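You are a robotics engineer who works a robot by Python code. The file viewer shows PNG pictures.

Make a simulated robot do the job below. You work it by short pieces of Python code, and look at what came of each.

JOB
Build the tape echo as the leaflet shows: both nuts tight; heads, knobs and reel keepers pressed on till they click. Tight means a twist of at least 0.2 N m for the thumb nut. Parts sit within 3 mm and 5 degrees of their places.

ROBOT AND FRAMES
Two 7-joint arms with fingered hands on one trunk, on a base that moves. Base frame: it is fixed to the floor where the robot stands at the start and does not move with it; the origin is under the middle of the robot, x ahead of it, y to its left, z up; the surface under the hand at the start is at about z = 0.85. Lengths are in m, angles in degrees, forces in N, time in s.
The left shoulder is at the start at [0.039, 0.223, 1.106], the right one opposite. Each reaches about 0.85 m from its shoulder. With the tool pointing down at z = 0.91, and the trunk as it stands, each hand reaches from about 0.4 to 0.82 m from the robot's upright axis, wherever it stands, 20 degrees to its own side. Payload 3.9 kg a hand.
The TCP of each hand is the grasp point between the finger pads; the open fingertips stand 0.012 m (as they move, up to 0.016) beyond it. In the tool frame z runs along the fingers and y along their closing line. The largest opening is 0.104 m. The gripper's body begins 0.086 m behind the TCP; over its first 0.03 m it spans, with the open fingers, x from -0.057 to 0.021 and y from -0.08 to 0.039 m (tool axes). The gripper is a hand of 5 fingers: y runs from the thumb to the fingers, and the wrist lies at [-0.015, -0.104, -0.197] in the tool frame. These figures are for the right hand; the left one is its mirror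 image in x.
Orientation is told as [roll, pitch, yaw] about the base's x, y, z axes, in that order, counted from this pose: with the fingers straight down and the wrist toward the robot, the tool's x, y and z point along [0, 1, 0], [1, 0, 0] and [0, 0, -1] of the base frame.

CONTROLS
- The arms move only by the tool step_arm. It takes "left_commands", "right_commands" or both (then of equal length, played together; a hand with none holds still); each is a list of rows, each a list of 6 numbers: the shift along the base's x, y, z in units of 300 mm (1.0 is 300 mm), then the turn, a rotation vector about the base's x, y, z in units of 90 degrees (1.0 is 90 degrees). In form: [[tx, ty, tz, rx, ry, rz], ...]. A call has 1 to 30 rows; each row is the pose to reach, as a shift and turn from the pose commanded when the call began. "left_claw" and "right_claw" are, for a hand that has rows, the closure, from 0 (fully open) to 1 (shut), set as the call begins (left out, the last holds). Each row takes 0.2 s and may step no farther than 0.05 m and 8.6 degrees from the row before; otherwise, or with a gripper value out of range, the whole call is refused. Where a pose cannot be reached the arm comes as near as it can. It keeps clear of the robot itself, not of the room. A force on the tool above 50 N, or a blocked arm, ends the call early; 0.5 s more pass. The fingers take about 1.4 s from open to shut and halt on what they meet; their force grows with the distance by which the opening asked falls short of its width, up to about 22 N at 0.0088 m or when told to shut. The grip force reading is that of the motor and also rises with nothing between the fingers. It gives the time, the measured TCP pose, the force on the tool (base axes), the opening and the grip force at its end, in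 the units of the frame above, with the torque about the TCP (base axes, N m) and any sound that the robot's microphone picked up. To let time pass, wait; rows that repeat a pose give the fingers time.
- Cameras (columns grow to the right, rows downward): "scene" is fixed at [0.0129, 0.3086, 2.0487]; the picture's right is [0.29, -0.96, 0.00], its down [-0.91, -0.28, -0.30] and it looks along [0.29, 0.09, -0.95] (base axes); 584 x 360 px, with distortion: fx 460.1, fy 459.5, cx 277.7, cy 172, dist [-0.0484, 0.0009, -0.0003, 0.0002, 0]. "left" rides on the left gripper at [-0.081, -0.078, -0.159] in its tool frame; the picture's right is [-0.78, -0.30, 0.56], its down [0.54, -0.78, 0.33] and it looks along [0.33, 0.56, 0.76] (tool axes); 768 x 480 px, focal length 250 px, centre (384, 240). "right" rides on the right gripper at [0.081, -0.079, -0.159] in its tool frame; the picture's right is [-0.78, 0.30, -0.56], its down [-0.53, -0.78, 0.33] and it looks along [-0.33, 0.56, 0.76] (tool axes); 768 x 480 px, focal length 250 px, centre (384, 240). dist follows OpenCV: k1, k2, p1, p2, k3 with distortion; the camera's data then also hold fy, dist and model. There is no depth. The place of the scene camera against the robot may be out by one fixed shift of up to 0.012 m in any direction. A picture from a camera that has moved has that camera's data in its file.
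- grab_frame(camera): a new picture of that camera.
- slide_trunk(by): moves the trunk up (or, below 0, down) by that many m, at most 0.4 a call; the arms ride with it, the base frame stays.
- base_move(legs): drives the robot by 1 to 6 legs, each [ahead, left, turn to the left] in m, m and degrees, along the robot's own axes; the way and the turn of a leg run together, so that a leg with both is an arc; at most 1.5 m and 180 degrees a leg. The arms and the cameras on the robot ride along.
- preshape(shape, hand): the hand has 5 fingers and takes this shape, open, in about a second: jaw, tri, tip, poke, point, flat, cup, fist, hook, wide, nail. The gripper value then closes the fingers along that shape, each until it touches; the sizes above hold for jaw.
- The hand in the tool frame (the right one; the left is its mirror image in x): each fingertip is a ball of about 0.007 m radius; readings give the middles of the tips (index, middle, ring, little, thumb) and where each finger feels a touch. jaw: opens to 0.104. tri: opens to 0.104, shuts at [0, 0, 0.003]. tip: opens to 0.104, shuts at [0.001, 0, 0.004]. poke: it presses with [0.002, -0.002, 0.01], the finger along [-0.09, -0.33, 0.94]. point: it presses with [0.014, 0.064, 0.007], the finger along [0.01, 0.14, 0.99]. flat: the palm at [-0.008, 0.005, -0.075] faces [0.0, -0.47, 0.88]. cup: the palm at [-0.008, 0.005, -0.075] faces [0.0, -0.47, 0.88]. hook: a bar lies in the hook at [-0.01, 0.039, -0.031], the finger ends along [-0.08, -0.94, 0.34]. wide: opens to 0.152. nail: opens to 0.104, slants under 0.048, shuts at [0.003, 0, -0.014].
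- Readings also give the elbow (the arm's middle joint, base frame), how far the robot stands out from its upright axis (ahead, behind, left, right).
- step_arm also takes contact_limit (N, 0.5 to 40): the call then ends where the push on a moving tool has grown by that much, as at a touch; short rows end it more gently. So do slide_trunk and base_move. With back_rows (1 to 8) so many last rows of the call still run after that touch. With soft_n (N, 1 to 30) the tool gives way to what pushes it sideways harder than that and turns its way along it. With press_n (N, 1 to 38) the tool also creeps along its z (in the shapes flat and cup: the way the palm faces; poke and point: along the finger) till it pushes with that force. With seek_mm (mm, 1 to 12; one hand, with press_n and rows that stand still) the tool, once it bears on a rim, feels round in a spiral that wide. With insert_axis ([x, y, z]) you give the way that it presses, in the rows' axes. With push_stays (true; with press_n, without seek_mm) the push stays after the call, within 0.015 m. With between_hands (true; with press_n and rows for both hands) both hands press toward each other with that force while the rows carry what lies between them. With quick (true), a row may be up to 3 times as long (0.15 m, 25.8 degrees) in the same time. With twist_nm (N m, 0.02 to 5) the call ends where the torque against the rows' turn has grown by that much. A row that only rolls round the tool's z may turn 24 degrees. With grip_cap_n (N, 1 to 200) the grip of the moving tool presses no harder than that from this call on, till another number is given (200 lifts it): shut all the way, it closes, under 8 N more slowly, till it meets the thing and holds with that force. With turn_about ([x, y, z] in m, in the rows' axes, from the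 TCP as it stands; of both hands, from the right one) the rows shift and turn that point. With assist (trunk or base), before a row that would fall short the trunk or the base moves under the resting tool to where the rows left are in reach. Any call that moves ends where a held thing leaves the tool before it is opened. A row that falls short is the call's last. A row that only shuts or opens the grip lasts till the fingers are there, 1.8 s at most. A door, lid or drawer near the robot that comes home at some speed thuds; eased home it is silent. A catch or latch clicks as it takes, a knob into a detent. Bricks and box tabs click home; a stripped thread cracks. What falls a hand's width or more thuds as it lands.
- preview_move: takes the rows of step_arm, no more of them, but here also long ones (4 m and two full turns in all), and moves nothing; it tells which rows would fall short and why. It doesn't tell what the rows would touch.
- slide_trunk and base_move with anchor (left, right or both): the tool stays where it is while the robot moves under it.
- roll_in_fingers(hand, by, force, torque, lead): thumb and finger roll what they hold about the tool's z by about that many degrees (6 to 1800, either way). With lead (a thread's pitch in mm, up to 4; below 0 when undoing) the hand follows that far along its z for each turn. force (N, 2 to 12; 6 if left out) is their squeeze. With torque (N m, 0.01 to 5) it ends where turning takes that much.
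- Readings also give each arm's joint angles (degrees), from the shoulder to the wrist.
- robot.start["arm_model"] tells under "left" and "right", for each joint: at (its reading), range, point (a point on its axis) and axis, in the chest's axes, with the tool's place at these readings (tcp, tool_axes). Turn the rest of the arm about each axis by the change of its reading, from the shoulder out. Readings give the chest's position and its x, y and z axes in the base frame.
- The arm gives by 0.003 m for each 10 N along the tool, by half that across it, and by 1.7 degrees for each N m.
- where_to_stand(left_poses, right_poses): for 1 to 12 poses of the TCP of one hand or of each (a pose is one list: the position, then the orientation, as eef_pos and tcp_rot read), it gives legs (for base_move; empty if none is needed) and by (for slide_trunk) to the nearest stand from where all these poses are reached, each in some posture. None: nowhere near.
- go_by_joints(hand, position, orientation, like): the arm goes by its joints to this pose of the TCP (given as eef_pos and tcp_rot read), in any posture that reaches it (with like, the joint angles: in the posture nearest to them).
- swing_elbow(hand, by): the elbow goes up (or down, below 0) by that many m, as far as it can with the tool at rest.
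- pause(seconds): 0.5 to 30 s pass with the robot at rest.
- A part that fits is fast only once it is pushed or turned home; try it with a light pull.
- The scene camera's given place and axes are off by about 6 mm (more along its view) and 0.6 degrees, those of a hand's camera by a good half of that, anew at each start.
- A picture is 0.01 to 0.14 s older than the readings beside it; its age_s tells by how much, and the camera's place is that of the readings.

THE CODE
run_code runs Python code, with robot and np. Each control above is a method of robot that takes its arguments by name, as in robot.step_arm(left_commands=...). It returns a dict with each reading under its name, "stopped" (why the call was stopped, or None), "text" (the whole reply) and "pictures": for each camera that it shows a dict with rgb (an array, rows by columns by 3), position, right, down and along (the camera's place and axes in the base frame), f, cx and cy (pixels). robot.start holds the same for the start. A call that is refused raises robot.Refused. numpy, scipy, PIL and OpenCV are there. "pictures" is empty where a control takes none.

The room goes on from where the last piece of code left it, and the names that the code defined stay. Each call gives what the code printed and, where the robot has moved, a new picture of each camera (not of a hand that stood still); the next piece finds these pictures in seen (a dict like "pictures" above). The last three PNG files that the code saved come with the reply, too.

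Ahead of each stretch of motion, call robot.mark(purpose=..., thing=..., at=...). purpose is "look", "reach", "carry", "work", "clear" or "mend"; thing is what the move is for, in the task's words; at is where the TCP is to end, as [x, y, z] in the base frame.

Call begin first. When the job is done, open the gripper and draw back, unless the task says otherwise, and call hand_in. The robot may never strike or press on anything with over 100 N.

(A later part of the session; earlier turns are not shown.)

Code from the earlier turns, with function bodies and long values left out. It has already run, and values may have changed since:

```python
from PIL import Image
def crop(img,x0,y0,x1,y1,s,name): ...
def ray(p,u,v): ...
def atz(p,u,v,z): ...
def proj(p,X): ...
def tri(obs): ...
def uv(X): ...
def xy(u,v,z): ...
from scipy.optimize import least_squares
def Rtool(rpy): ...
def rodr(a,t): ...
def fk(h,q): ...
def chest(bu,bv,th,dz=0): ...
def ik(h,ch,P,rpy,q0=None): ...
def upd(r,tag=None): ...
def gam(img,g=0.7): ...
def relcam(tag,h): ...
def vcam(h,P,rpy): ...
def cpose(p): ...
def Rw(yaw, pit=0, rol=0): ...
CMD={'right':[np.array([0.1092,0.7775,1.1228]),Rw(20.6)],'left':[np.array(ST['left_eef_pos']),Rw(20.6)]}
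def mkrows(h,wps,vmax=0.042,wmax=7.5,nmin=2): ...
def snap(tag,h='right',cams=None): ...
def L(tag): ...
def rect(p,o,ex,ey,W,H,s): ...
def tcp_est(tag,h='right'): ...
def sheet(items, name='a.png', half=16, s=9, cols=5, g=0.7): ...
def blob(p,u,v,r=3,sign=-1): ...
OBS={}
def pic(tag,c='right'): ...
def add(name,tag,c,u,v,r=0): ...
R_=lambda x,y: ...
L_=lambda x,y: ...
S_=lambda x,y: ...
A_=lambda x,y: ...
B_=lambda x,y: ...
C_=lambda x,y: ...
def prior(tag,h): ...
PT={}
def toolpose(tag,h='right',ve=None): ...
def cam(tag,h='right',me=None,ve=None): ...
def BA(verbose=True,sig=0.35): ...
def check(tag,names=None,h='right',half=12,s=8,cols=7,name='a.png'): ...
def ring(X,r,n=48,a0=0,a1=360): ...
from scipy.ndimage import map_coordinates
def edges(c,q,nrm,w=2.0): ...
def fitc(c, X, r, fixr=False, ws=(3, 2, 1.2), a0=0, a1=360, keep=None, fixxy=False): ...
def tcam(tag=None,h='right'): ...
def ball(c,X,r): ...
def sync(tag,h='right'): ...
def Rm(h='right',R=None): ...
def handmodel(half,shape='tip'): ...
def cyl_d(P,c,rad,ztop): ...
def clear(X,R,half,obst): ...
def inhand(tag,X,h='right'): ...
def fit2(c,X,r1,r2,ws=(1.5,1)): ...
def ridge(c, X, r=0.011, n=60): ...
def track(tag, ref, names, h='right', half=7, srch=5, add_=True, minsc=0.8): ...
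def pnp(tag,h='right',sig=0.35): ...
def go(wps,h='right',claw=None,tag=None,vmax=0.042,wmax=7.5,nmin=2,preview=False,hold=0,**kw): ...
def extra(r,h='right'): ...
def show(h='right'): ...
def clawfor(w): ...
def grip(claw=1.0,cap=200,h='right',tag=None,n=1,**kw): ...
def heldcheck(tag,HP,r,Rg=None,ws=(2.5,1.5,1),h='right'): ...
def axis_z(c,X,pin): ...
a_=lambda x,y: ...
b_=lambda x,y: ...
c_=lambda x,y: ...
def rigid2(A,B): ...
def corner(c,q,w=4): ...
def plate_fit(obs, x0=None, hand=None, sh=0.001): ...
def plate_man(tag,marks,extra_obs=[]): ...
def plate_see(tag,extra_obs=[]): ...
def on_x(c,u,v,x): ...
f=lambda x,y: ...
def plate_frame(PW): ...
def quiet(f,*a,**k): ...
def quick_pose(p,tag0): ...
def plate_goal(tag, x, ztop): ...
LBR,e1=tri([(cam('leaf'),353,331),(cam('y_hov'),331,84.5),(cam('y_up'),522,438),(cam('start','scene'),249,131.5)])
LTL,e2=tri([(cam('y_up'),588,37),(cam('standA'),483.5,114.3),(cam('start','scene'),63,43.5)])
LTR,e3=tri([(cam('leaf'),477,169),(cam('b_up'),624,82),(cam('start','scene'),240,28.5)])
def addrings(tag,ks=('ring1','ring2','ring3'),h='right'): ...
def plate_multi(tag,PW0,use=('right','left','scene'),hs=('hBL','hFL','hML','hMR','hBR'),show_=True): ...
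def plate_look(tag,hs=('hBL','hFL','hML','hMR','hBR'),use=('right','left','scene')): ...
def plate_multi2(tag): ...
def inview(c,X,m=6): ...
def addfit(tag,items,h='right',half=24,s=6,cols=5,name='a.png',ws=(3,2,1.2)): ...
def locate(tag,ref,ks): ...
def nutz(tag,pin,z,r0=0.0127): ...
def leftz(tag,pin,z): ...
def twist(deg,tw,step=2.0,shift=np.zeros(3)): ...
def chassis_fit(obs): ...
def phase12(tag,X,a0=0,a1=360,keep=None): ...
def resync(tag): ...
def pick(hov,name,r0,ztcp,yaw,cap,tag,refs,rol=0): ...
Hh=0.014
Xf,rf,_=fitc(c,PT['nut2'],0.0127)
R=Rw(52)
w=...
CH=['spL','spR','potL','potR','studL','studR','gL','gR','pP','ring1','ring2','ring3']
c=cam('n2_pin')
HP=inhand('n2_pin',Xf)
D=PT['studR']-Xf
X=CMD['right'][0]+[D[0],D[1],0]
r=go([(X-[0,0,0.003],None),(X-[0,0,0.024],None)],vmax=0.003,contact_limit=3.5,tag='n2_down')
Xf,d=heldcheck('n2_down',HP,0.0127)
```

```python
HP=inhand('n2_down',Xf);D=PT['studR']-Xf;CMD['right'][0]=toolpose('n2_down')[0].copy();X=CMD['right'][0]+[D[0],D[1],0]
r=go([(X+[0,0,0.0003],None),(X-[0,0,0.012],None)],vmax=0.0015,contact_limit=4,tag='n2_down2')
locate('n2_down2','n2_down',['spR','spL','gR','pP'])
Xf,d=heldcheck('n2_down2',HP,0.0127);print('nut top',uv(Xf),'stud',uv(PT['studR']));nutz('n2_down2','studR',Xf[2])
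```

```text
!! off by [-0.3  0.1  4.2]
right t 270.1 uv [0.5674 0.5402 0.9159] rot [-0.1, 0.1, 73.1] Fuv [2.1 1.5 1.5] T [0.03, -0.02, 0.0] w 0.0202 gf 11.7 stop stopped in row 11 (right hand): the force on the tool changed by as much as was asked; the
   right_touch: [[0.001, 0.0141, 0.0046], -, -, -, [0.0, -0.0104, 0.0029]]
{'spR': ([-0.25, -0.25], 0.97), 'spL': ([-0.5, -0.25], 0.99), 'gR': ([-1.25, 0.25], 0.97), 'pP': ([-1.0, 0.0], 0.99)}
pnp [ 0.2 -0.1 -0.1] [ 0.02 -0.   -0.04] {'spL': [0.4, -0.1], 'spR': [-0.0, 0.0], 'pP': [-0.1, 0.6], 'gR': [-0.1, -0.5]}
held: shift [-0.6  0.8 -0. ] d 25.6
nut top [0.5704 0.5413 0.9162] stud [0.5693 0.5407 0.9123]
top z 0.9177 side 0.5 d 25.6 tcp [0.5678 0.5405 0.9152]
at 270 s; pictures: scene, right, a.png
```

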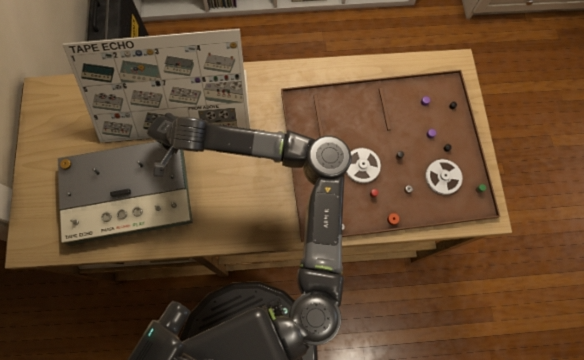

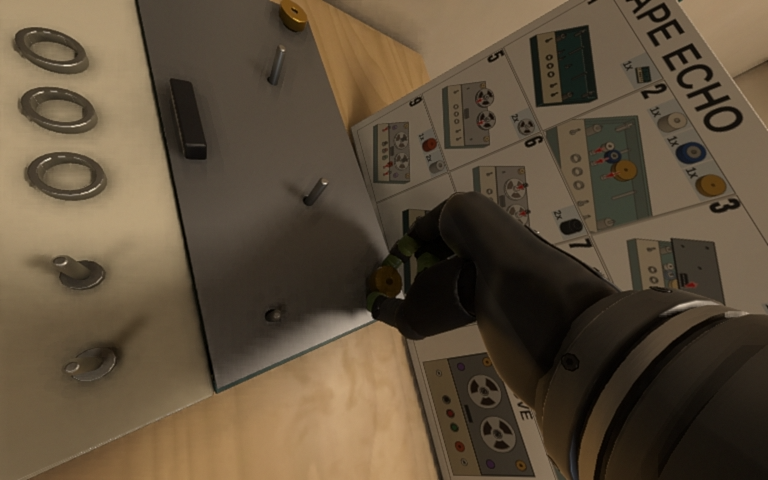

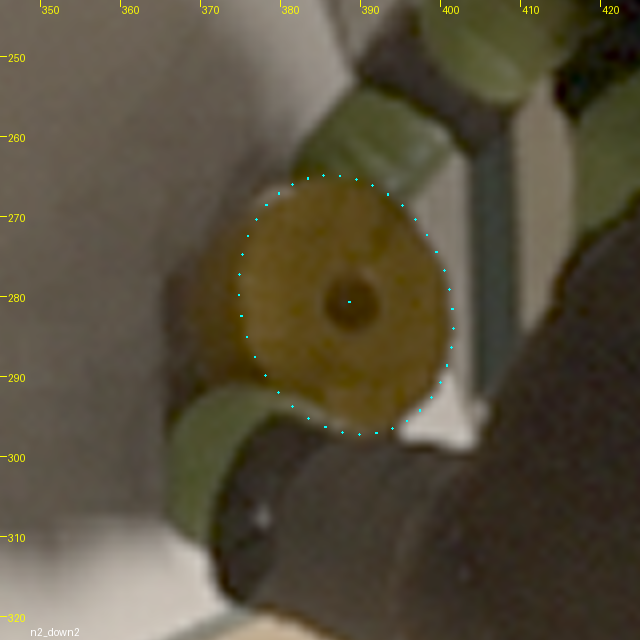

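```python
CMD['right'][0]=toolpose('n2_down2')[0].copy()
robot.mark(purpose='work',thing='screw the right thumb nut tight',at=list(np.r_[PT['studR'][:2],0.912]))
r=go([(CMD['right'][0]+xy(0.0013,0.0006,0),None)],vmax=0.001)
r=upd(robot.roll_in_fingers(hand='right',by=1250,force=6,torque=0.08,lead=0.9));show();extra(r)
snap('n2_r1');locate('n2_r1','n2_down2',['spR','spL','gR','pP']);nutz('n2_r1','studR',0.914)
```

```text
right t 271.1 uv [0.5677 0.5402 0.9161] rot [-0.1, 0.2, 73.1] Fuv [ 0.4 -0.   1.4] T [-0.05, 0.04, 0.0] w 0.0201 gf 12.7 stop 
   right_touch: [[0.0006, 0.0139, 0.0042], -, -, -, [0.0001, -0.0113, 0.0031]]
right t 330.4 uv [0.5689 0.5402 0.9124] rot [-0.1, -0.1, 73.1] Fuv [ 0.7 -0.3  0.5] T [-0.02, 0.04, -0.02] w 0.0281 gf 0.1 stop 
   fingers rolled: 1182.0
   strokes: 30
{'spR': ([1.0, 0.25], 0.98), 'spL': ([1.0, 0.25], 0.97), 'gR': ([3.75, -0.75], 0.96), 'pP': ([3.25, 0.0], 0.99)}
pnp [-0.8 -0.1  0. ] [ 0.   -0.01 -0.05] {'spL': [0.3, 0.1], 'spR': [0.0, -0.1], 'pP': [-0.0, 0.6], 'gR': [-0.2, -0.4]}
top z 0.9135 side 0.2 d 25.3 tcp [0.568  0.541  0.9126]
at 330 s; pictures: scene, right, a.png
```

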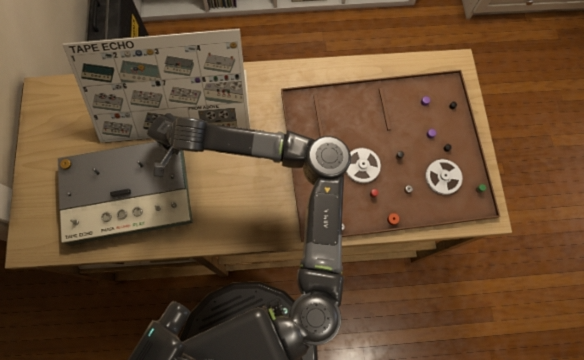

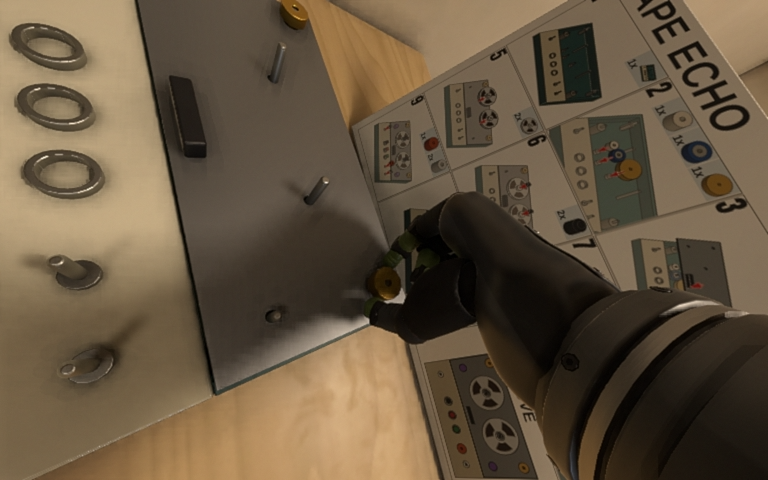

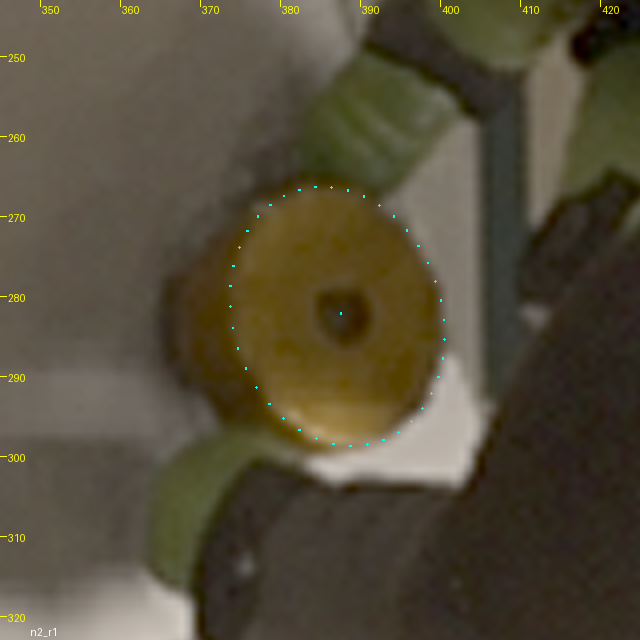

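```python
r=upd(robot.roll_in_fingers(hand='right',by=400,force=6,torque=0.08,lead=0.05));show();extra(r);print(r['right_joint angles'])
snap('n2_r2');locate('n2_r2','n2_r1',['spR','spL','gR','pP']);nutz('n2_r2','studR',0.914)
```

```text
right t 358.2 uv [0.5679 0.5413 0.9118] rot [0.2, -0.6, 55.2] Fuv [ 0.7 -0.4 -0.2] T [0.02, 0.01, 0.0] w 0.0341 gf 0.1 stop the twist at the wrist rose to the torque asked for
   right_mean force: [-0.03, 0.04, 0.3]
   fingers rolled: 202.0
   strokes: 7
[95.5, 31.8, -87.2, 95.2, -120.2, 68.9, -125.1]
{'spR': ([-1.0, 0.5], 0.96), 'spL': ([-1.5, -0.5], 0.96), 'pP': ([-3.5, 3.25], 0.97)}
pnp [ 0.8  0.1 -0.1] [-0.02 -0.   -0.05] {'spL': [0.2, 0.1], 'spR': [-0.1, -0.2], 'pP': [-0.0, 0.0]}
top z 0.9133 side 0.1 d 25.2 tcp [0.5689 0.5418 0.9117]
at 358 s; pictures: scene, right, a.png
```

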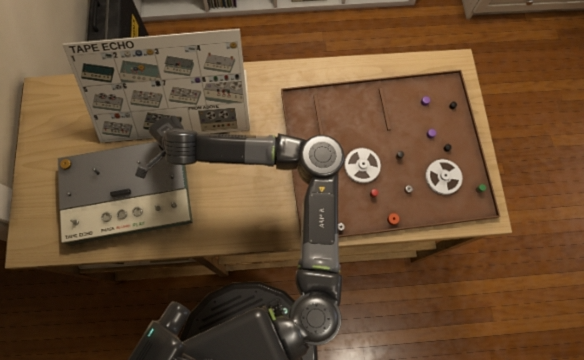

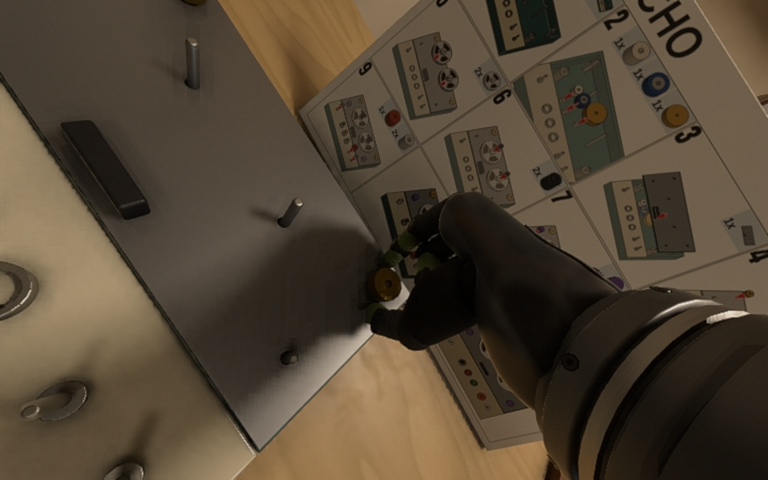

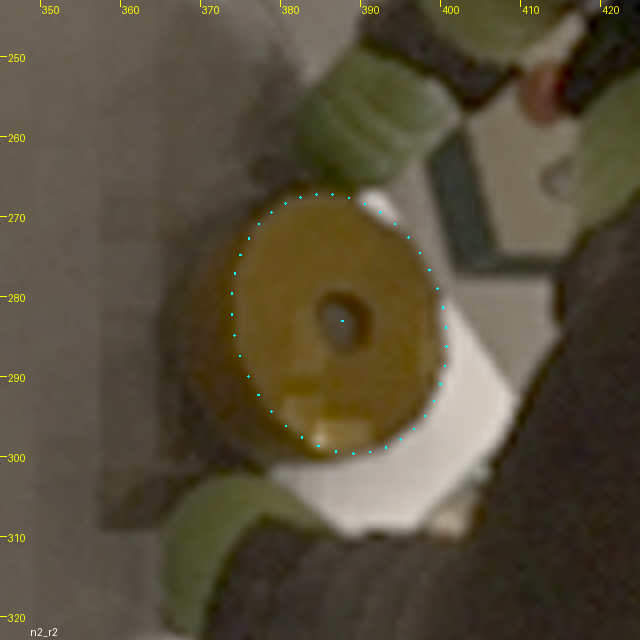

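```python
resync('n2_r2');phase12('n2_r2',np.r_[PT['studR'][:2],0.9135])
Xn=np.r_[PT['studR'][:2],0.9119]
go([(Xn,Rw(-28))],preview=True)
r=go([(Xn,Rw(34))],vmax=0.001)
r=grip(1.0,200,n=4)
if r['right_gripper_force']>18:
    r=twist(-62,0.26,step=2.2);TQ=r['right_wrist_torque']
    r=go([(CMD['right'][0],None)],claw=clawfor(0.038),tag='n2_t1')
    phase12('n2_t1',np.r_[PT['studR'][:2],0.9135])
    print(check('n2_t1',CH,half=12,s=7,cols=9))
```

```text
sync [-0.2  0.7 -3.5] rot err [  0.53  -0.07 -17.9 ]
n2_r2 corner angle mod 30: 5.9 amp 0.13
11 every row is in reach
right t 359.5 uv [0.5678 0.5412 0.912 ] rot [0.1, -0.1, 55.2] Fuv [-0.2  0.3 -0.4] T [0.02, 0.01, -0.03] w 0.0341 gf 0.0 stop 
right t 361.0 uv [0.5686 0.5423 0.9125] rot [0.1, -0.2, 55.3] Fuv [-0.6  3.1 -0.5] T [0.01, 0.01, 0.04] w 0.0197 gf 21.5 stop 
   right_mean force: [-0.65, 0.54, 0.43]
   right_touch: [[-0.0012, 0.0128, 0.0043], -, -, -, [0.0006, -0.013, 0.0027]]
  tips [-0.0005, 0.0158, 0.0036] [0.0004, -0.0171, 0.0022]
right t 366.1 uv [0.5704 0.5471 0.9108] rot [0.9, -0.2, 23.8] Fuv [ 1.5  6.8 -0.9] T [0.03, 0.04, 0.28] w 0.0178 gf 21.8 stop stopped in row 16 (right hand): the torque grew by the amount asked; the commanded pose is
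   right_touch: [[-0.0013, 0.0123, 0.0029], -, -, -, [-0.0011, -0.0114, 0.0029]]
  turned -31.5 [-0.0002, 0.015, 0.0024] [0.0012, -0.0156, 0.0022]
right t 368.8 uv [0.5692 0.5486 0.9138] rot [0.7, -0.1, 24.3] Fuv [0.2 0.  1.5] T [-0.04, 0.02, -0.01] w 0.0365 gf 0.0 stop 
   right_mean force: [0.44, -0.12, 0.98]
   right_touch: [-, -, -, -, [0.0035, -0.0306, 0.0123]]
n2_t1 corner angle mod 30: 25.7 amp 0.1
{'spR': array([281.9, 277.5]), 'potR': array([354.7, 405.7]), 'studR': array([392.8, 287.1])}
at 369 s; pictures: scene, right, a.png
```

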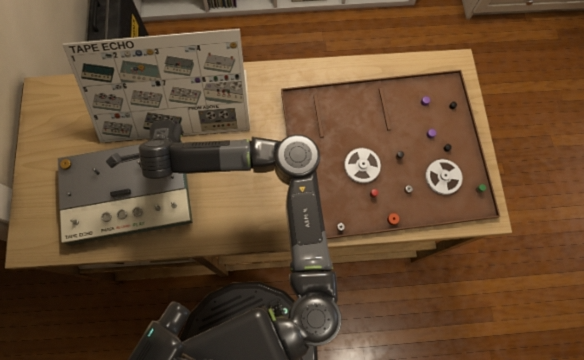

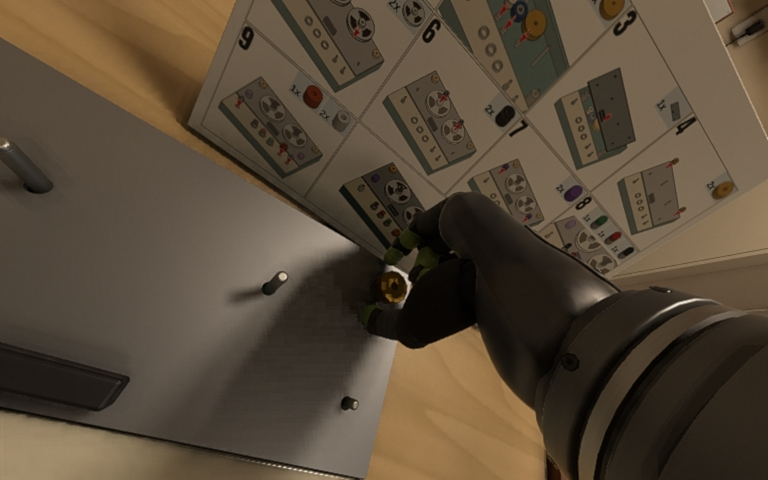

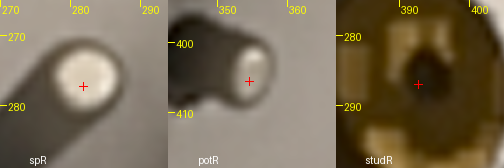

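```python
print(uv(PT['reel1']),uv(PT['reel2']))
for tag,k in(('w_grip','reel1'),('w_hov','reel1'),('w_grip2','reel1'),('b_hov','reel2'),('b_grip','reel2'),('p_hov','reel1')):
    c=cam(tag);best=[]
    for z in(0.860,0.863,0.866):
        try:
            X,rr,e=fitc(c,np.r_[PT[k][:2],z],0.048,ws=(5,3,1.5));best.append((z,np.round(axis_z(c,X,PT[k]),4).tolist(),round(rr*2000,1)))
        except Exception as ex: pass
    print(tag,best)
c=cam('w_grip2');c2=cam('b_grip')
sheet([('r1',c,235,310,[proj(c,ring(np.r_[PT['reel1'][:2],z],0.012,30)) for z in(0.8744,0.864)]),('r2',c2,325,162,[proj(c2,ring(np.r_[PT['reel2'][:2],z],rr_,30)) for z,rr_ in((0.8744,.012),(0.864,.012),(0.864,.048),(0.854,.048))])],half=65,s=6,g=0.8)
crop(gam(rect(pic('n2_pin'),*[None]*0,o=None,ex=None,ey=None,W=0,H=0,s=0)),0,0,1,1,1,'x.png') if False else None
c=cam('n2_pin');ey=(LBR-LTR)/np.linalg.norm(LBR-LTR);ex=(LTR-LTL)/np.linalg.norm(LTR-LTL)
I=rect(c,LBR-0.17*ex-0.10*ey,ex,ey,0.17,0.10,7000);Image.fromarray(gam(I).astype(np.uint8)).save('b.png')
```

```text
[0.4953 0.029  0.8744] [ 0.447  -0.1877  0.8744]
w_grip [(0.86, [0.8652, 0.0], np.float64(99.0)), (0.863, [0.8652, 0.0], np.float64(97.2)), (0.866, [0.8652, 0.0], np.float64(95.5))]
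w_hov [(0.86, [0.8628, 0.0], np.float64(98.5)), (0.863, [0.8628, 0.0], np.float64(97.2)), (0.866, [0.8628, 0.0], np.float64(95.9))]
w_grip2 [(0.86, [0.8648, 0.0001], np.float64(99.7)), (0.863, [0.8648, 0.0001], np.float64(97.4)), (0.866, [0.8648, 0.0001], np.float64(95.0))]
b_hov [(0.86, [0.8646, 0.0002], np.float64(98.7)), (0.863, [0.8646, 0.0002], np.float64(97.2)), (0.866, [0.8646, 0.0002], np.float64(95.8))]
b_grip [(0.86, [0.8645, 0.0002], np.float64(99.1)), (0.863, [0.8645, 0.0002], np.float64(97.4)), (0.866, [0.8645, 0.0002], np.float64(95.6))]
p_hov [(0.86, [0.8651, 0.0001], np.float64(98.6)), (0.863, [0.8651, 0.0001], np.float64(97.2)), (0.866, [0.8651, 0.0001], np.float64(95.9))]
at 369 s; pictures: a.png, b.png
```

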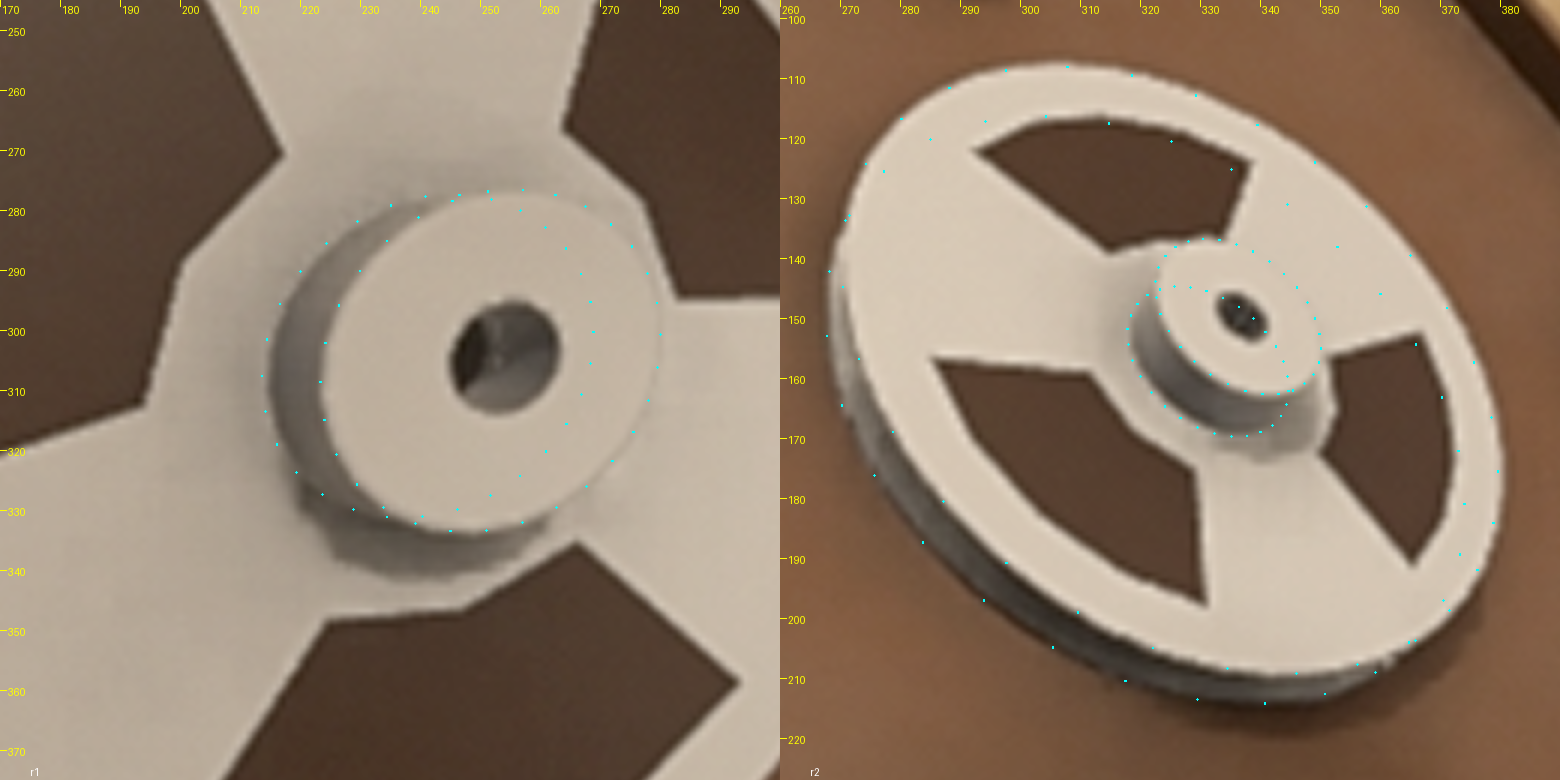

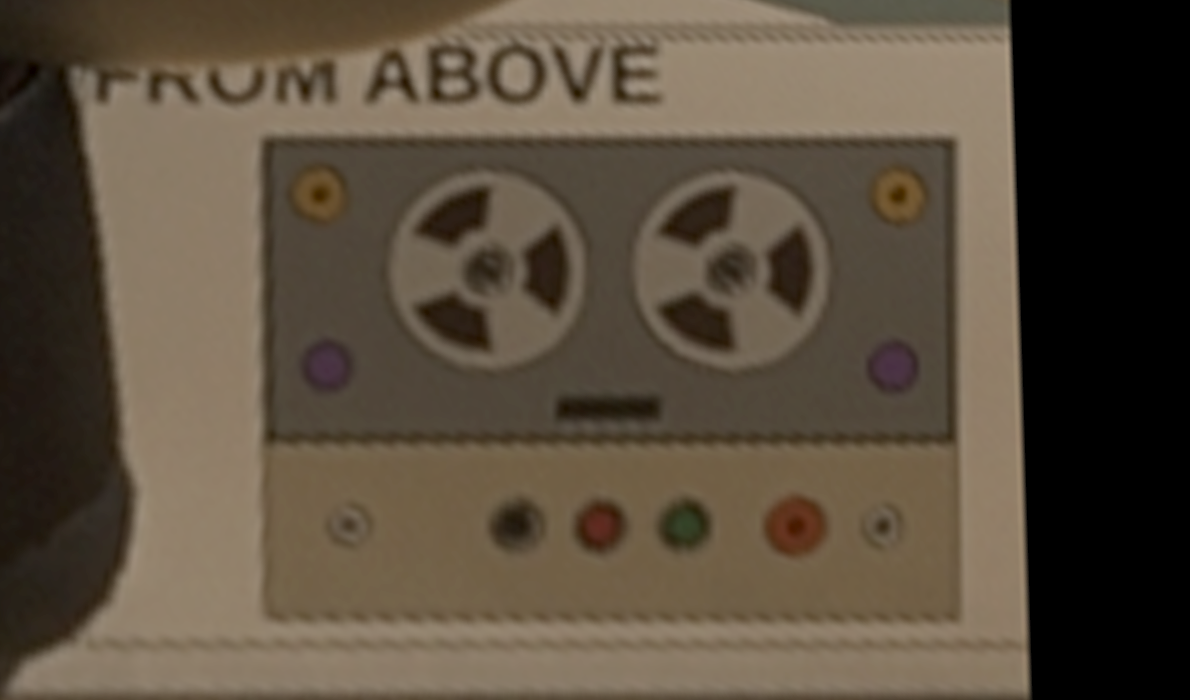

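```python
def windows(c,X,z):
    I=np.asarray(c['rgb']).astype(float).mean(2);Z=0
    for rr in(0.026,0.03,0.034):
        P=ring(np.r_[X[:2],z],rr,180);q=proj(c,P);v=map_coordinates(I,q[:,::-1].T,order=1,mode='nearest');v=(v<(np.percentile(v,10)+np.percentile(v,90))/2)*1.0
        a=np.radians(np.arange(180)*2.0);Z+=(v*np.exp(3j*a)).mean()
    return round((np.degrees(np.angle(Z))/3-21)%120,1)
print('reel1',[windows(cam(t),PT['reel1'],0.8646) for t in('w_grip','w_hov','w_grip2')],'reel2',[windows(cam(t),PT['reel2'],0.8646) for t in('b_hov','b_grip')])
e=uv(PT['potR']-PT['potL']);CY=np.degrees(np.arctan2(e[1],e[0]))+90;print('chassis yaw',CY,'wanted',(CY-90)%120)
resync('n2_t1')
X=CMD['right'][0]+xy(-0.015,0,0.06)
robot.mark(purpose='clear',thing='right thumb nut',at=list(X))
r=go([(CMD['right'][0]+xy(0,0,0.025),None),(X,Rw(0))],vmax=0.03,tag='n2_up')
print(check('n2_up',CH,half=12,s=7,cols=9))
```

```text
reel1 [np.float64(49.0), np.float64(49.1), np.float64(49.0)] reel2 [np.float64(96.9), np.float64(97.0)]
chassis yaw 6.005539058901448 wanted 36.00553905890145
sync [-1.5  0.8  1.7] rot err [-0.18  0.1   0.5 ]
right t 370.2 uv [0.5556 0.5465 0.9719] rot [0.2, 0.0, 20.2] Fuv [-0.8 -0.3 -0.3] T [-0.01, 0.03, -0.04] w 0.0394 gf 0.1 stop 
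{'spL': array([ 67.2, 208.4]), 'spR': array([271.1, 284.9]), 'potR': array([332.4, 374.7]), 'studR': array([361.3, 284.5])}
at 370 s; pictures: scene, right, a.png
```

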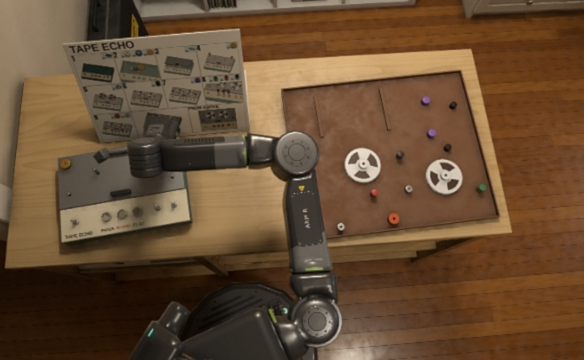

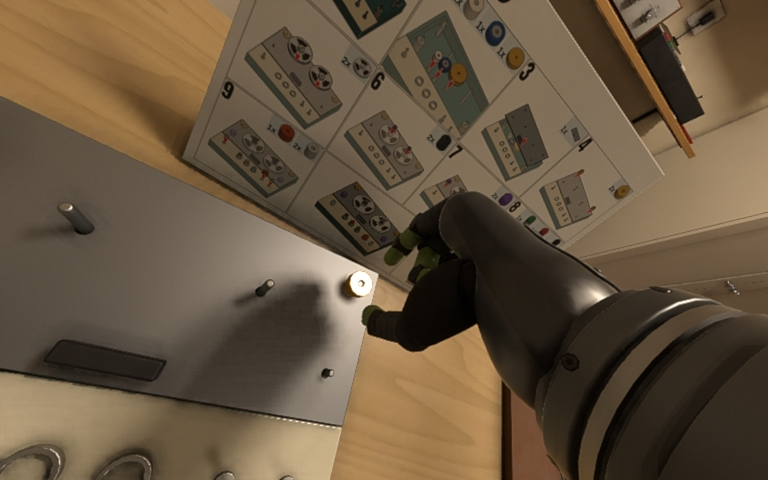

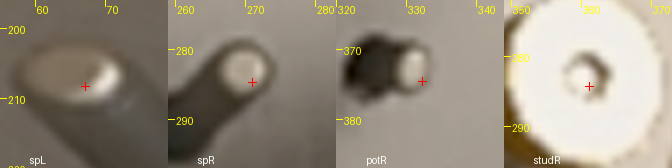

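```python
for k,q in {'spL':(64.8,206.6),'spR':(270.0,283.4),'potR':(331.4,373.3),'studR':(360.2,283.6)}.items(): add(k,'n2_up','right',*q)
pnp('n2_up');resync('n2_up')
R1=uv(PT['reel1'])
robot.mark(purpose='reach',thing='first reel',at=list(xy(R1[0],R1[1],0.868)))
r=upd(robot.preshape(shape='nail',hand='right'));print(r['right_fingertips'])
r=go([(xy(0.54,0.28,0.975),Rw(-25)),(xy(R1[0]+0.003,R1[1]+0.015,0.93),Rw(-48)),(xy(R1[0],R1[1],0.895),Rw(-50))],claw=clawfor(0.036),tag='r1_hov');print(r['right_fingertips'])
addfit('r1_hov',[('reel1',.012),('black',.0086),('red',.0088),('guide2',.009),('knob2',.0108),('knob1',.0108),('keep1',.0088),('keep2',.0088)],ws=(3,2,1),half=26,s=3,cols=8);pnp('r1_hov')
c=tcam('r1_hov');ft=np.array(r['right_fingertips'])
sheet([('tips',c,390,290,[ball(c,ft[0],0.007),ball(c,ft[4],0.008)])],'b.png',half=60,s=8,g=0.55)
```

```text
pnp [-0.5 -1.3 -0.1] [-0.02 -0.01 -0.03] {'spL': [0.2, -0.1], 'spR': [-0.2, 0.1], 'potR': [-0.0, 0.3], 'studR': [0.2, -0.2]}
sync [ 0.6 -3.1 -1.4] rot err [ 0.21  0.01 -0.85]
[[-0.0004, 0.058, 0.0024], [-0.0089, -0.0039, -0.0461], [-0.0248, -0.0069, -0.0566], [-0.0359, -0.0087, -0.062], [0.0, -0.0588, 0.0025]]
right t 375.5 uv [0.4947 0.0312 0.8965] rot [-0.3, 0.0, -28.9] Fuv [ 0.5  0.8 -0.4] T [0.0, -0.03, 0.0] w 0.0346 gf 0.0 stop 
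[[0.0017, 0.0238, -0.014], [-0.0089, -0.0039, -0.0461], [-0.0247, -0.0068, -0.0547], [-0.0359, -0.0087, -0.062], [0.001, -0.0261, -0.0151]]
reel1 [0.5 0.1 0. ] 24.5  | black [-0.   5.2  0. ] 17.7  | red [ 0.1 -0.1  0. ] 18.4  | guide2 [0.8 3.5 0. ] 14.4 DROPPED | knob2 [ 1.  -0.9  0. ] 22.0  | knob1 [ 1.4 -0.3  0. ] 22.6  | keep1 [ 1.3 -0.8  0. ] 17.8  | keep2 [1.2 0.3 0. ] 16.0 DROPPED | 
pnp [-0.4 -0.4 -0.2] [ 0.01  0.03 -0.05] {'reel1': [-0.1, 0.2], 'red': [-0.3, 0.0], 'black': [2.5, -1.5], 'knob1': [0.0, 0.3], 'knob2': [-0.2, 0.3], 'keep1': [-0.1, 0.2]}
at 375 s; pictures: scene, right, a.png, b.png
```

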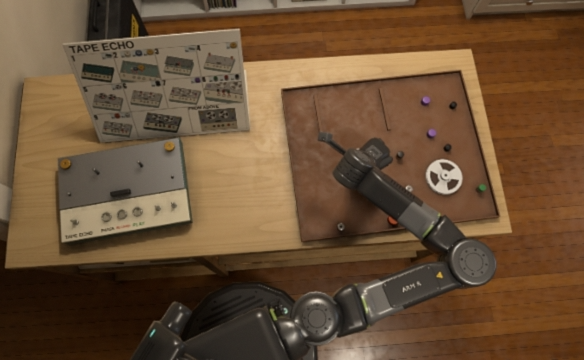

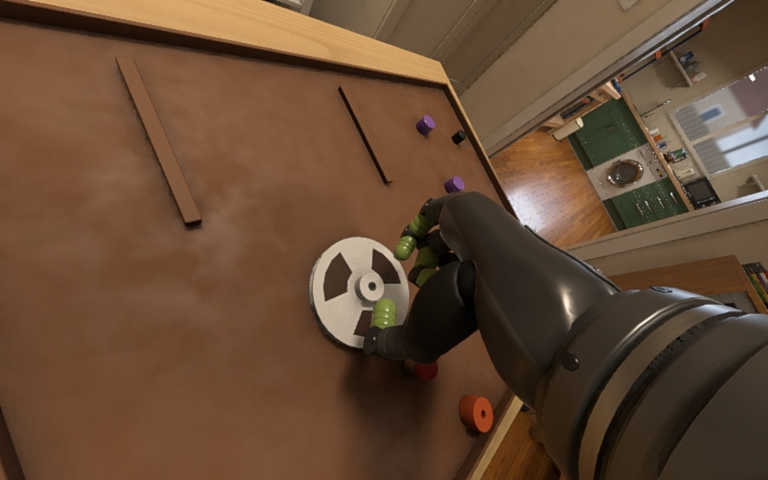

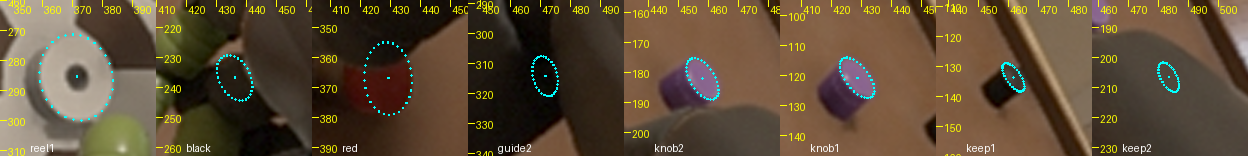

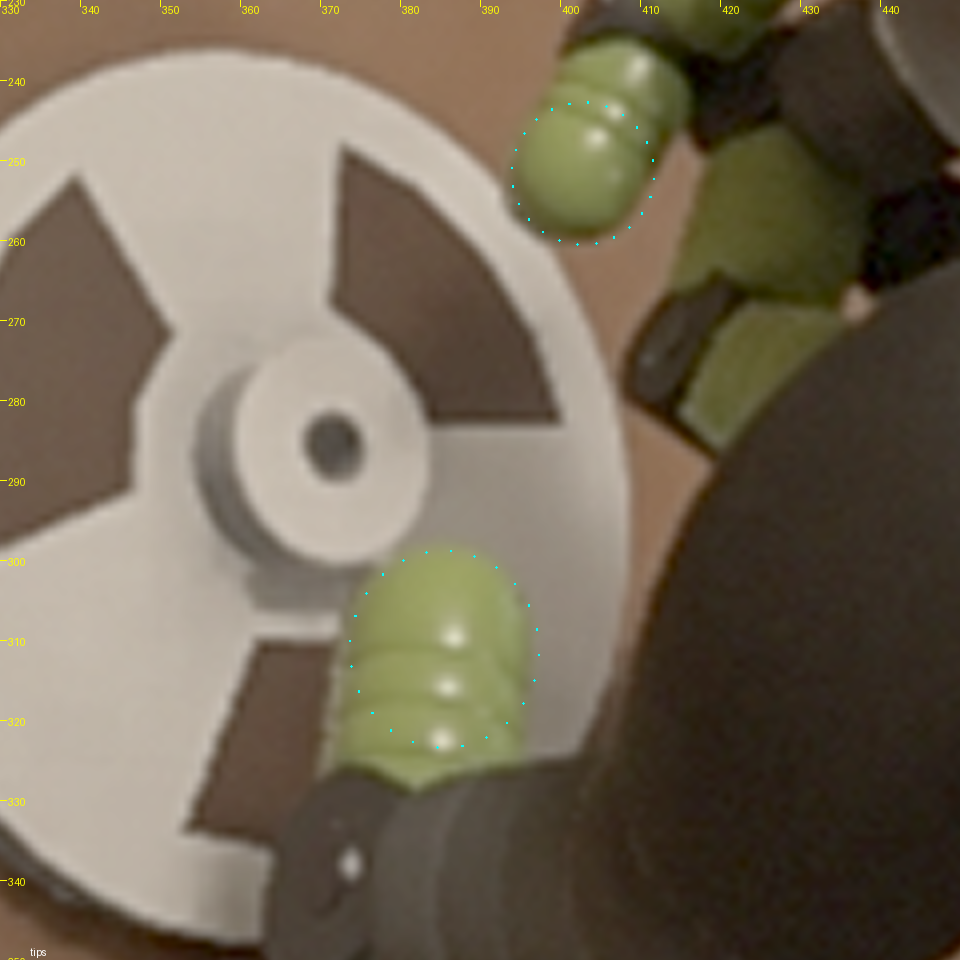

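```python
for k in('black','red'): OBS[k].pop(('r1_hov','right'),None)
pnp('r1_hov');resync('r1_hov')
c=cam('r1_hov');X,rr,_=fitc(c,PT['reel1'],0.012);R=Rw(-50)
Xg=np.r_[X[:2],0.856]-Rm(R=R)@np.array([0.0015,-0.0005,0])
r=go([(Xg+[0,0,0.012],R),(Xg,R)],vmax=0.010,contact_limit=2.5)
r=grip(1.0,6,n=6,press_n=2.5,tag='r1_grip')
crop(gam(pic('r1_grip')['rgb'],0.7),325,210,455,350,7,'a.png')
```

```text
pnp [-0.5 -0.3 -0.4] [ 0.01  0.02 -0.04] {'reel1': [0.0, -0.1], 'knob1': [0.1, 0.1], 'knob2': [-0.1, 0.1], 'keep1': [0.0, 0.1]}
sync [-1.3  1.5  1.4] rot err [-0.16  0.18  0.04]
!! off by [1.3 0.6 3.1]
right t 378.0 uv [0.4956 0.0283 0.8591] rot [0.1, -0.2, -29.0] Fuv [-0.1  0.1  1.1] T [-0.02, 0.03, 0.0] w 0.0346 gf 0.2 stop stopped in row 7 (right hand): the force on the tool changed by as much as was asked; the 
   right_touch: [[0.0055, 0.0203, -0.0066], -, -, -, -]
right t 380.5 uv [0.4955 0.0278 0.8594] rot [0.1, -0.3, -29.0] Fuv [-0.   0.4  3.5] T [-0.03, -0.01, -0.03] w 0.017 gf 5.9 stop 
   right_mean force: [-0.28, -0.33, 3.11]
   right_touch: [[0.0025, 0.0096, -0.0107], -, -, -, [0.0019, -0.0114, -0.0138]]
  tips [0.0022, 0.0147, -0.0137] [0.0031, -0.0184, -0.0153]
at 381 s; pictures: scene, right, a.png
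```

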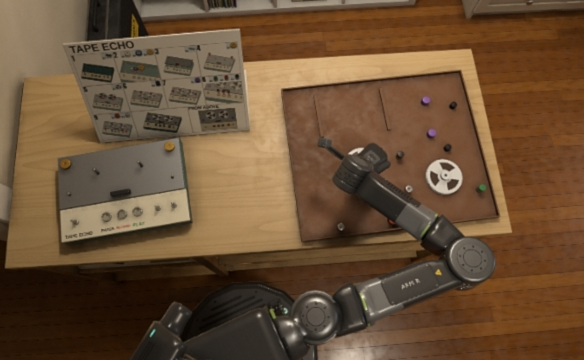

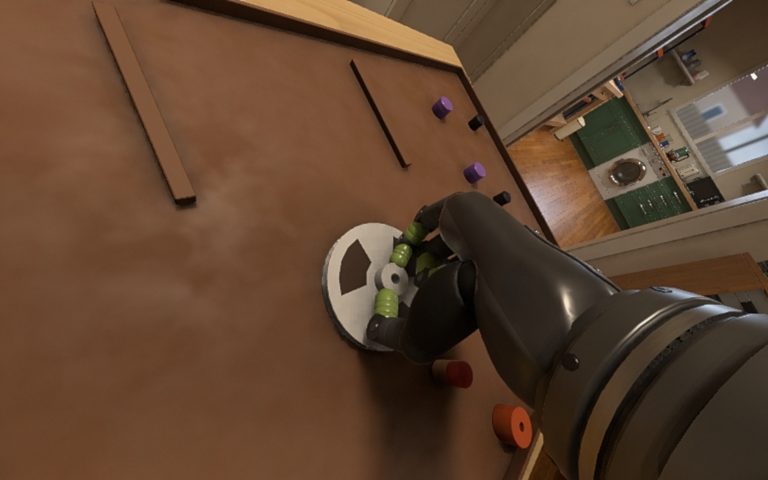

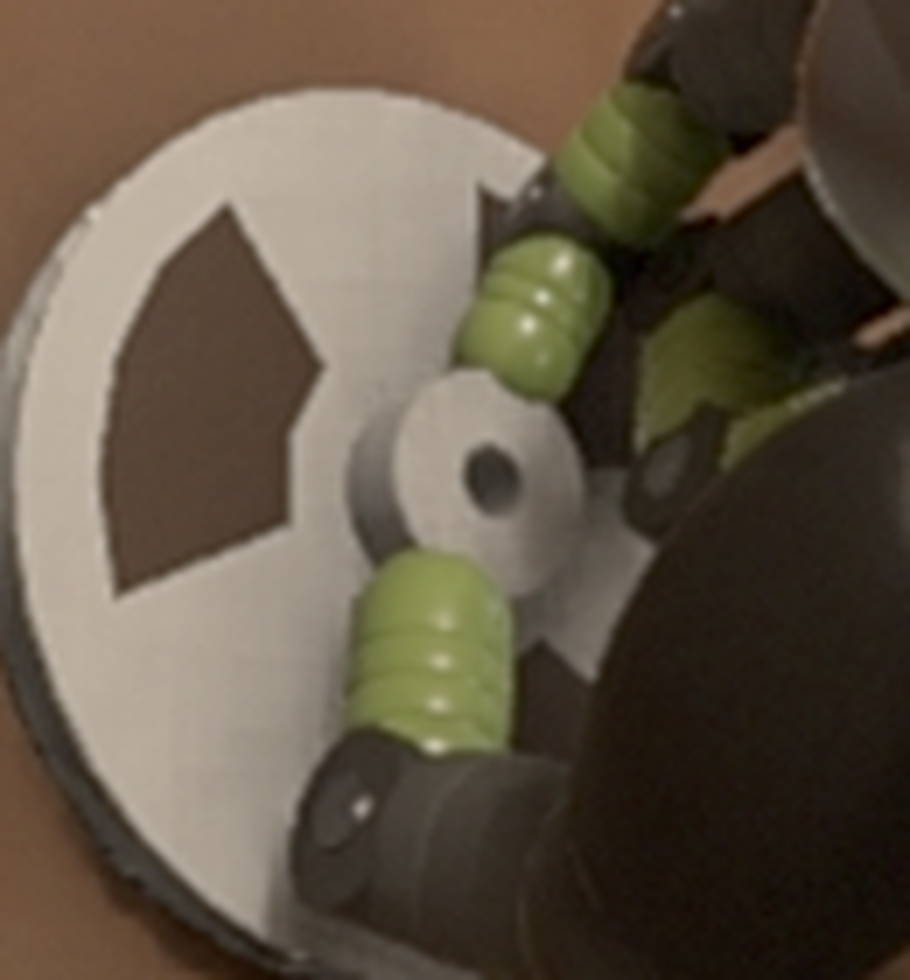

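```python
addfit('r1_grip',[('knob2',.0108),('knob1',.0108),('keep1',.0088),('keep2',.0088),('orange',.014)],ws=(3,2,1),half=26,s=3,cols=8);pnp('r1_grip')
c=cam('r1_grip');Xf,rf,_=fitc(c,PT['reel1'],0.0038,ws=(3,2,1));HP=inhand('r1_grip',Xf);print(uv(Xf),rf,HP)
def reelpose(tag,HP,pin=None):
    c=cam(tag);P,R=toolpose(tag);Xh=P+R@HP;Xf,rf,_=fitc(c,Xh,0.0038,ws=(2.5,1.5,1))
    # flange rim: fit its tilt about the hub
    keep=lambda q:(q[:,0]<372)|((q[:,1]<232)&(q[:,0]<398))
    Y,rr,e=fitc(c,Xf-[0,0,0.0098],0.048,fixr=True,ws=(3,1.5,1),keep=keep)
    def f(x):
        n_=np.array([x[0],x[1],1]);n_/=np.linalg.norm(n_);C=Xf-0.0098*n_;o=c['position'];out=[]
        for p in e:
            d=ray(c,*p)[1];Q=o+d*((C-o)@n_)/(d@n_);out.append(np.linalg.norm(Q-C)-0.048)
        return np.array(out)*1000
    s=least_squares(f,[0,0],loss='cauchy',f_scale=0.3);n_=np.array([s.x[0],s.x[1],1])
    print('hub',uv(Xf),'shift',(R.T@(Xf-Xh)*1000).round(1),'tilt toward (u,v) deg',np.degrees(uv(n_)[:2]).round(1),'res',np.median(np.abs(s.fun)).round(2))
    sheet([(tag,c,385,285,[e,proj(c,ring(Xf,0.012,30)),proj(c,Xf)])],'a.png',half=72,s=5,g=0.7);return Xf,n_
reelpose('r1_grip',HP)
CMD['right'][0]=toolpose('r1_grip')[0].copy()
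robot.mark(purpose='carry',thing='first reel to the left spindle',at=list(np.r_[PT['spL'][:2],0.905]))
r=go([(CMD['right'][0]+[0,0,0.016],None)],vmax=0.006,tag='r1_lift');print(r['right_fingertips'][0],r['right_fingertips'][4])
Xf,n_=reelpose('r1_lift',HP)
```

```text
knob2 [ 0.7 -1.5  0. ] 22.6  | knob1 [ 2.2 -1.5  0. ] 22.6  | keep1 [ 1.  -1.7  0. ] 18.4  | keep2 [ 0.8 -1.1  0. ] 17.5  | orange [-0.4  0.3  0. ] 28.5  | 
pnp [-0.4 -0.9 -0.7] [ 0.02  0.04 -0.  ] {'orange': [0.1, -0.2], 'knob1': [0.1, 0.5], 'knob2': [-0.2, -0.0], 'keep1': [-0.1, -0.2], 'keep2': [0.1, 0.2]}
[0.4959 0.0292 0.8744] 0.0038029709179453106 [ 0.002  -0.0009 -0.0152]
hub [0.4959 0.0292 0.8744] shift [0. 0. 0.] tilt toward (u,v) deg [0.2 1.4] res 0.28
right t 381.9 uv [0.495  0.0267 0.8743] rot [0.1, -0.1, -29.0] Fuv [-0.4  0.5 -0.9] T [0.03, -0.03, 0.02] w 0.0165 gf 6.1 stop 
   right_touch: [[0.0019, 0.0107, -0.0115], -, -, -, [0.0014, -0.0126, -0.0139]]
[0.0022, 0.0147, -0.0137] [0.0031, -0.0184, -0.0153]
hub [0.4964 0.0288 0.8892] shift [0.3 0.  0. ] tilt toward (u,v) deg [1.2 0.1] res 0.22
at 382 s; pictures: scene, right, a.png
```

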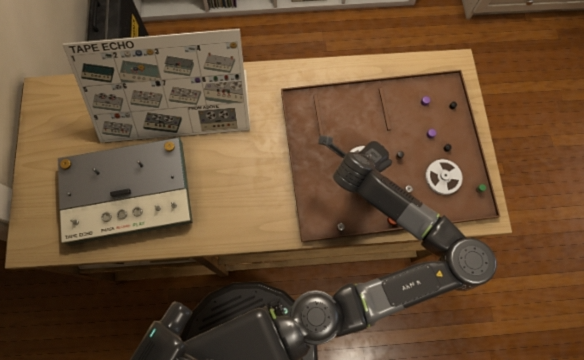

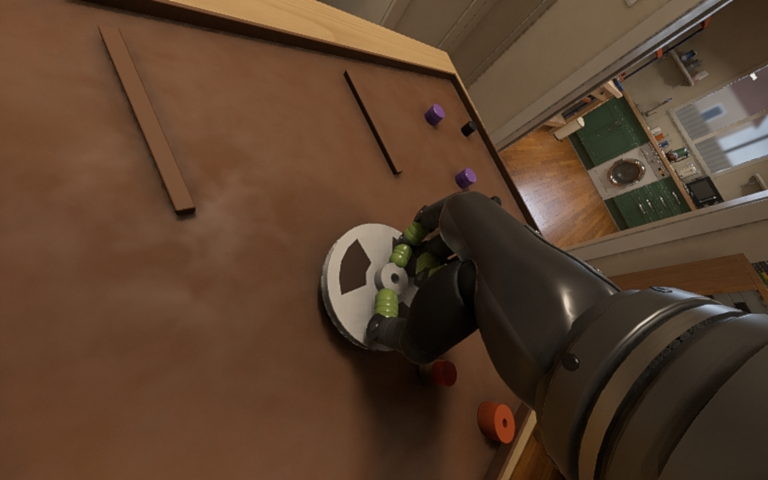

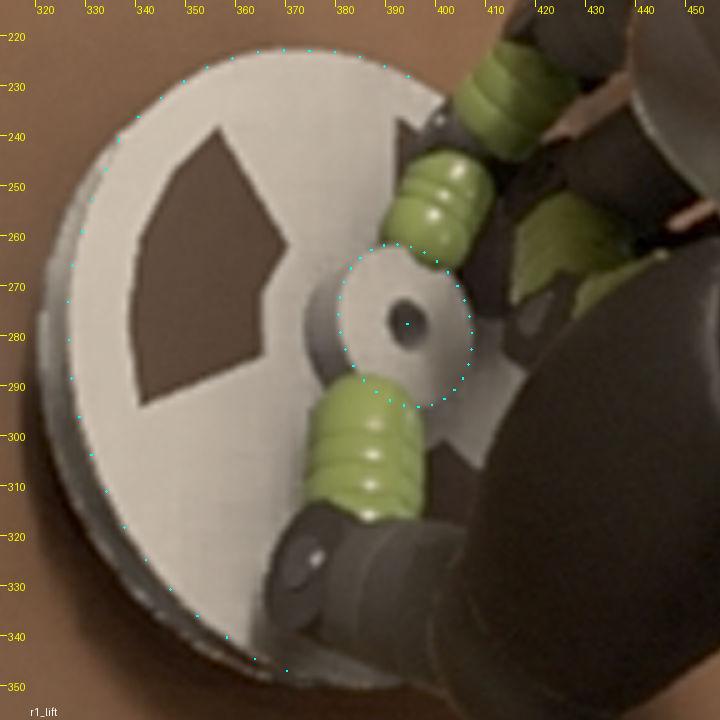

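```python
HP=inhand('r1_lift',Xf);Hh=0.0204
R=Rw(57);X=PT['spL']+[0,0,Hh+0.007]-Rm(R=R)@HP
w=[(CMD['right'][0]+xy(0.003,0.01,0.05),Rw(-47)),(xy(0.53,0.38,0.975),Rw(8)),(X+xy(0,-0.04,0.028),Rw(53)),(X,R)]
go(w+[(X-[0,0,0.04],R)],preview=True,vmax=0.038,wmax=6.5)
r=go(w,vmax=0.038,wmax=6.5,tag='r1_pin');print(r['right_joint angles'])
print(check('r1_pin',CH,half=12,s=7,cols=9,name='b.png'))
Xf,n_=reelpose('r1_pin',HP)
```

```text
24 every row is in reach
right t 387.5 uv [0.5143 0.7303 0.9414] rot [-0.3, 0.0, 77.9] Fuv [ 0.5 -0.3 -0.8] T [0.03, -0.02, 0.02] w 0.0165 gf 5.8 stop 
   right_touch: [[0.0024, 0.0099, -0.0104], -, -, -, [0.0016, -0.0118, -0.0142]]
[97.0, 2.3, -82.1, 66.0, -110.6, 64.7, -149.9]
{'spL': array([377.1, 284.4]), 'spR': array([417.6, 445. ]), 'potL': array([295.5, 209. ]), 'studL': array([375.7, 205.4]), 'gL': array([177.4, 214.8]), 'ring1': array([190.2, 352.6]), 'ring2': array([196.1, 426.5])}
hub [0.5121 0.7314 0.957 ] shift [-0.1 -0.   0. ] tilt toward (u,v) deg [-4.9 -0.5] res 0.49
at 388 s; pictures: scene, right, b.png, a.png
```

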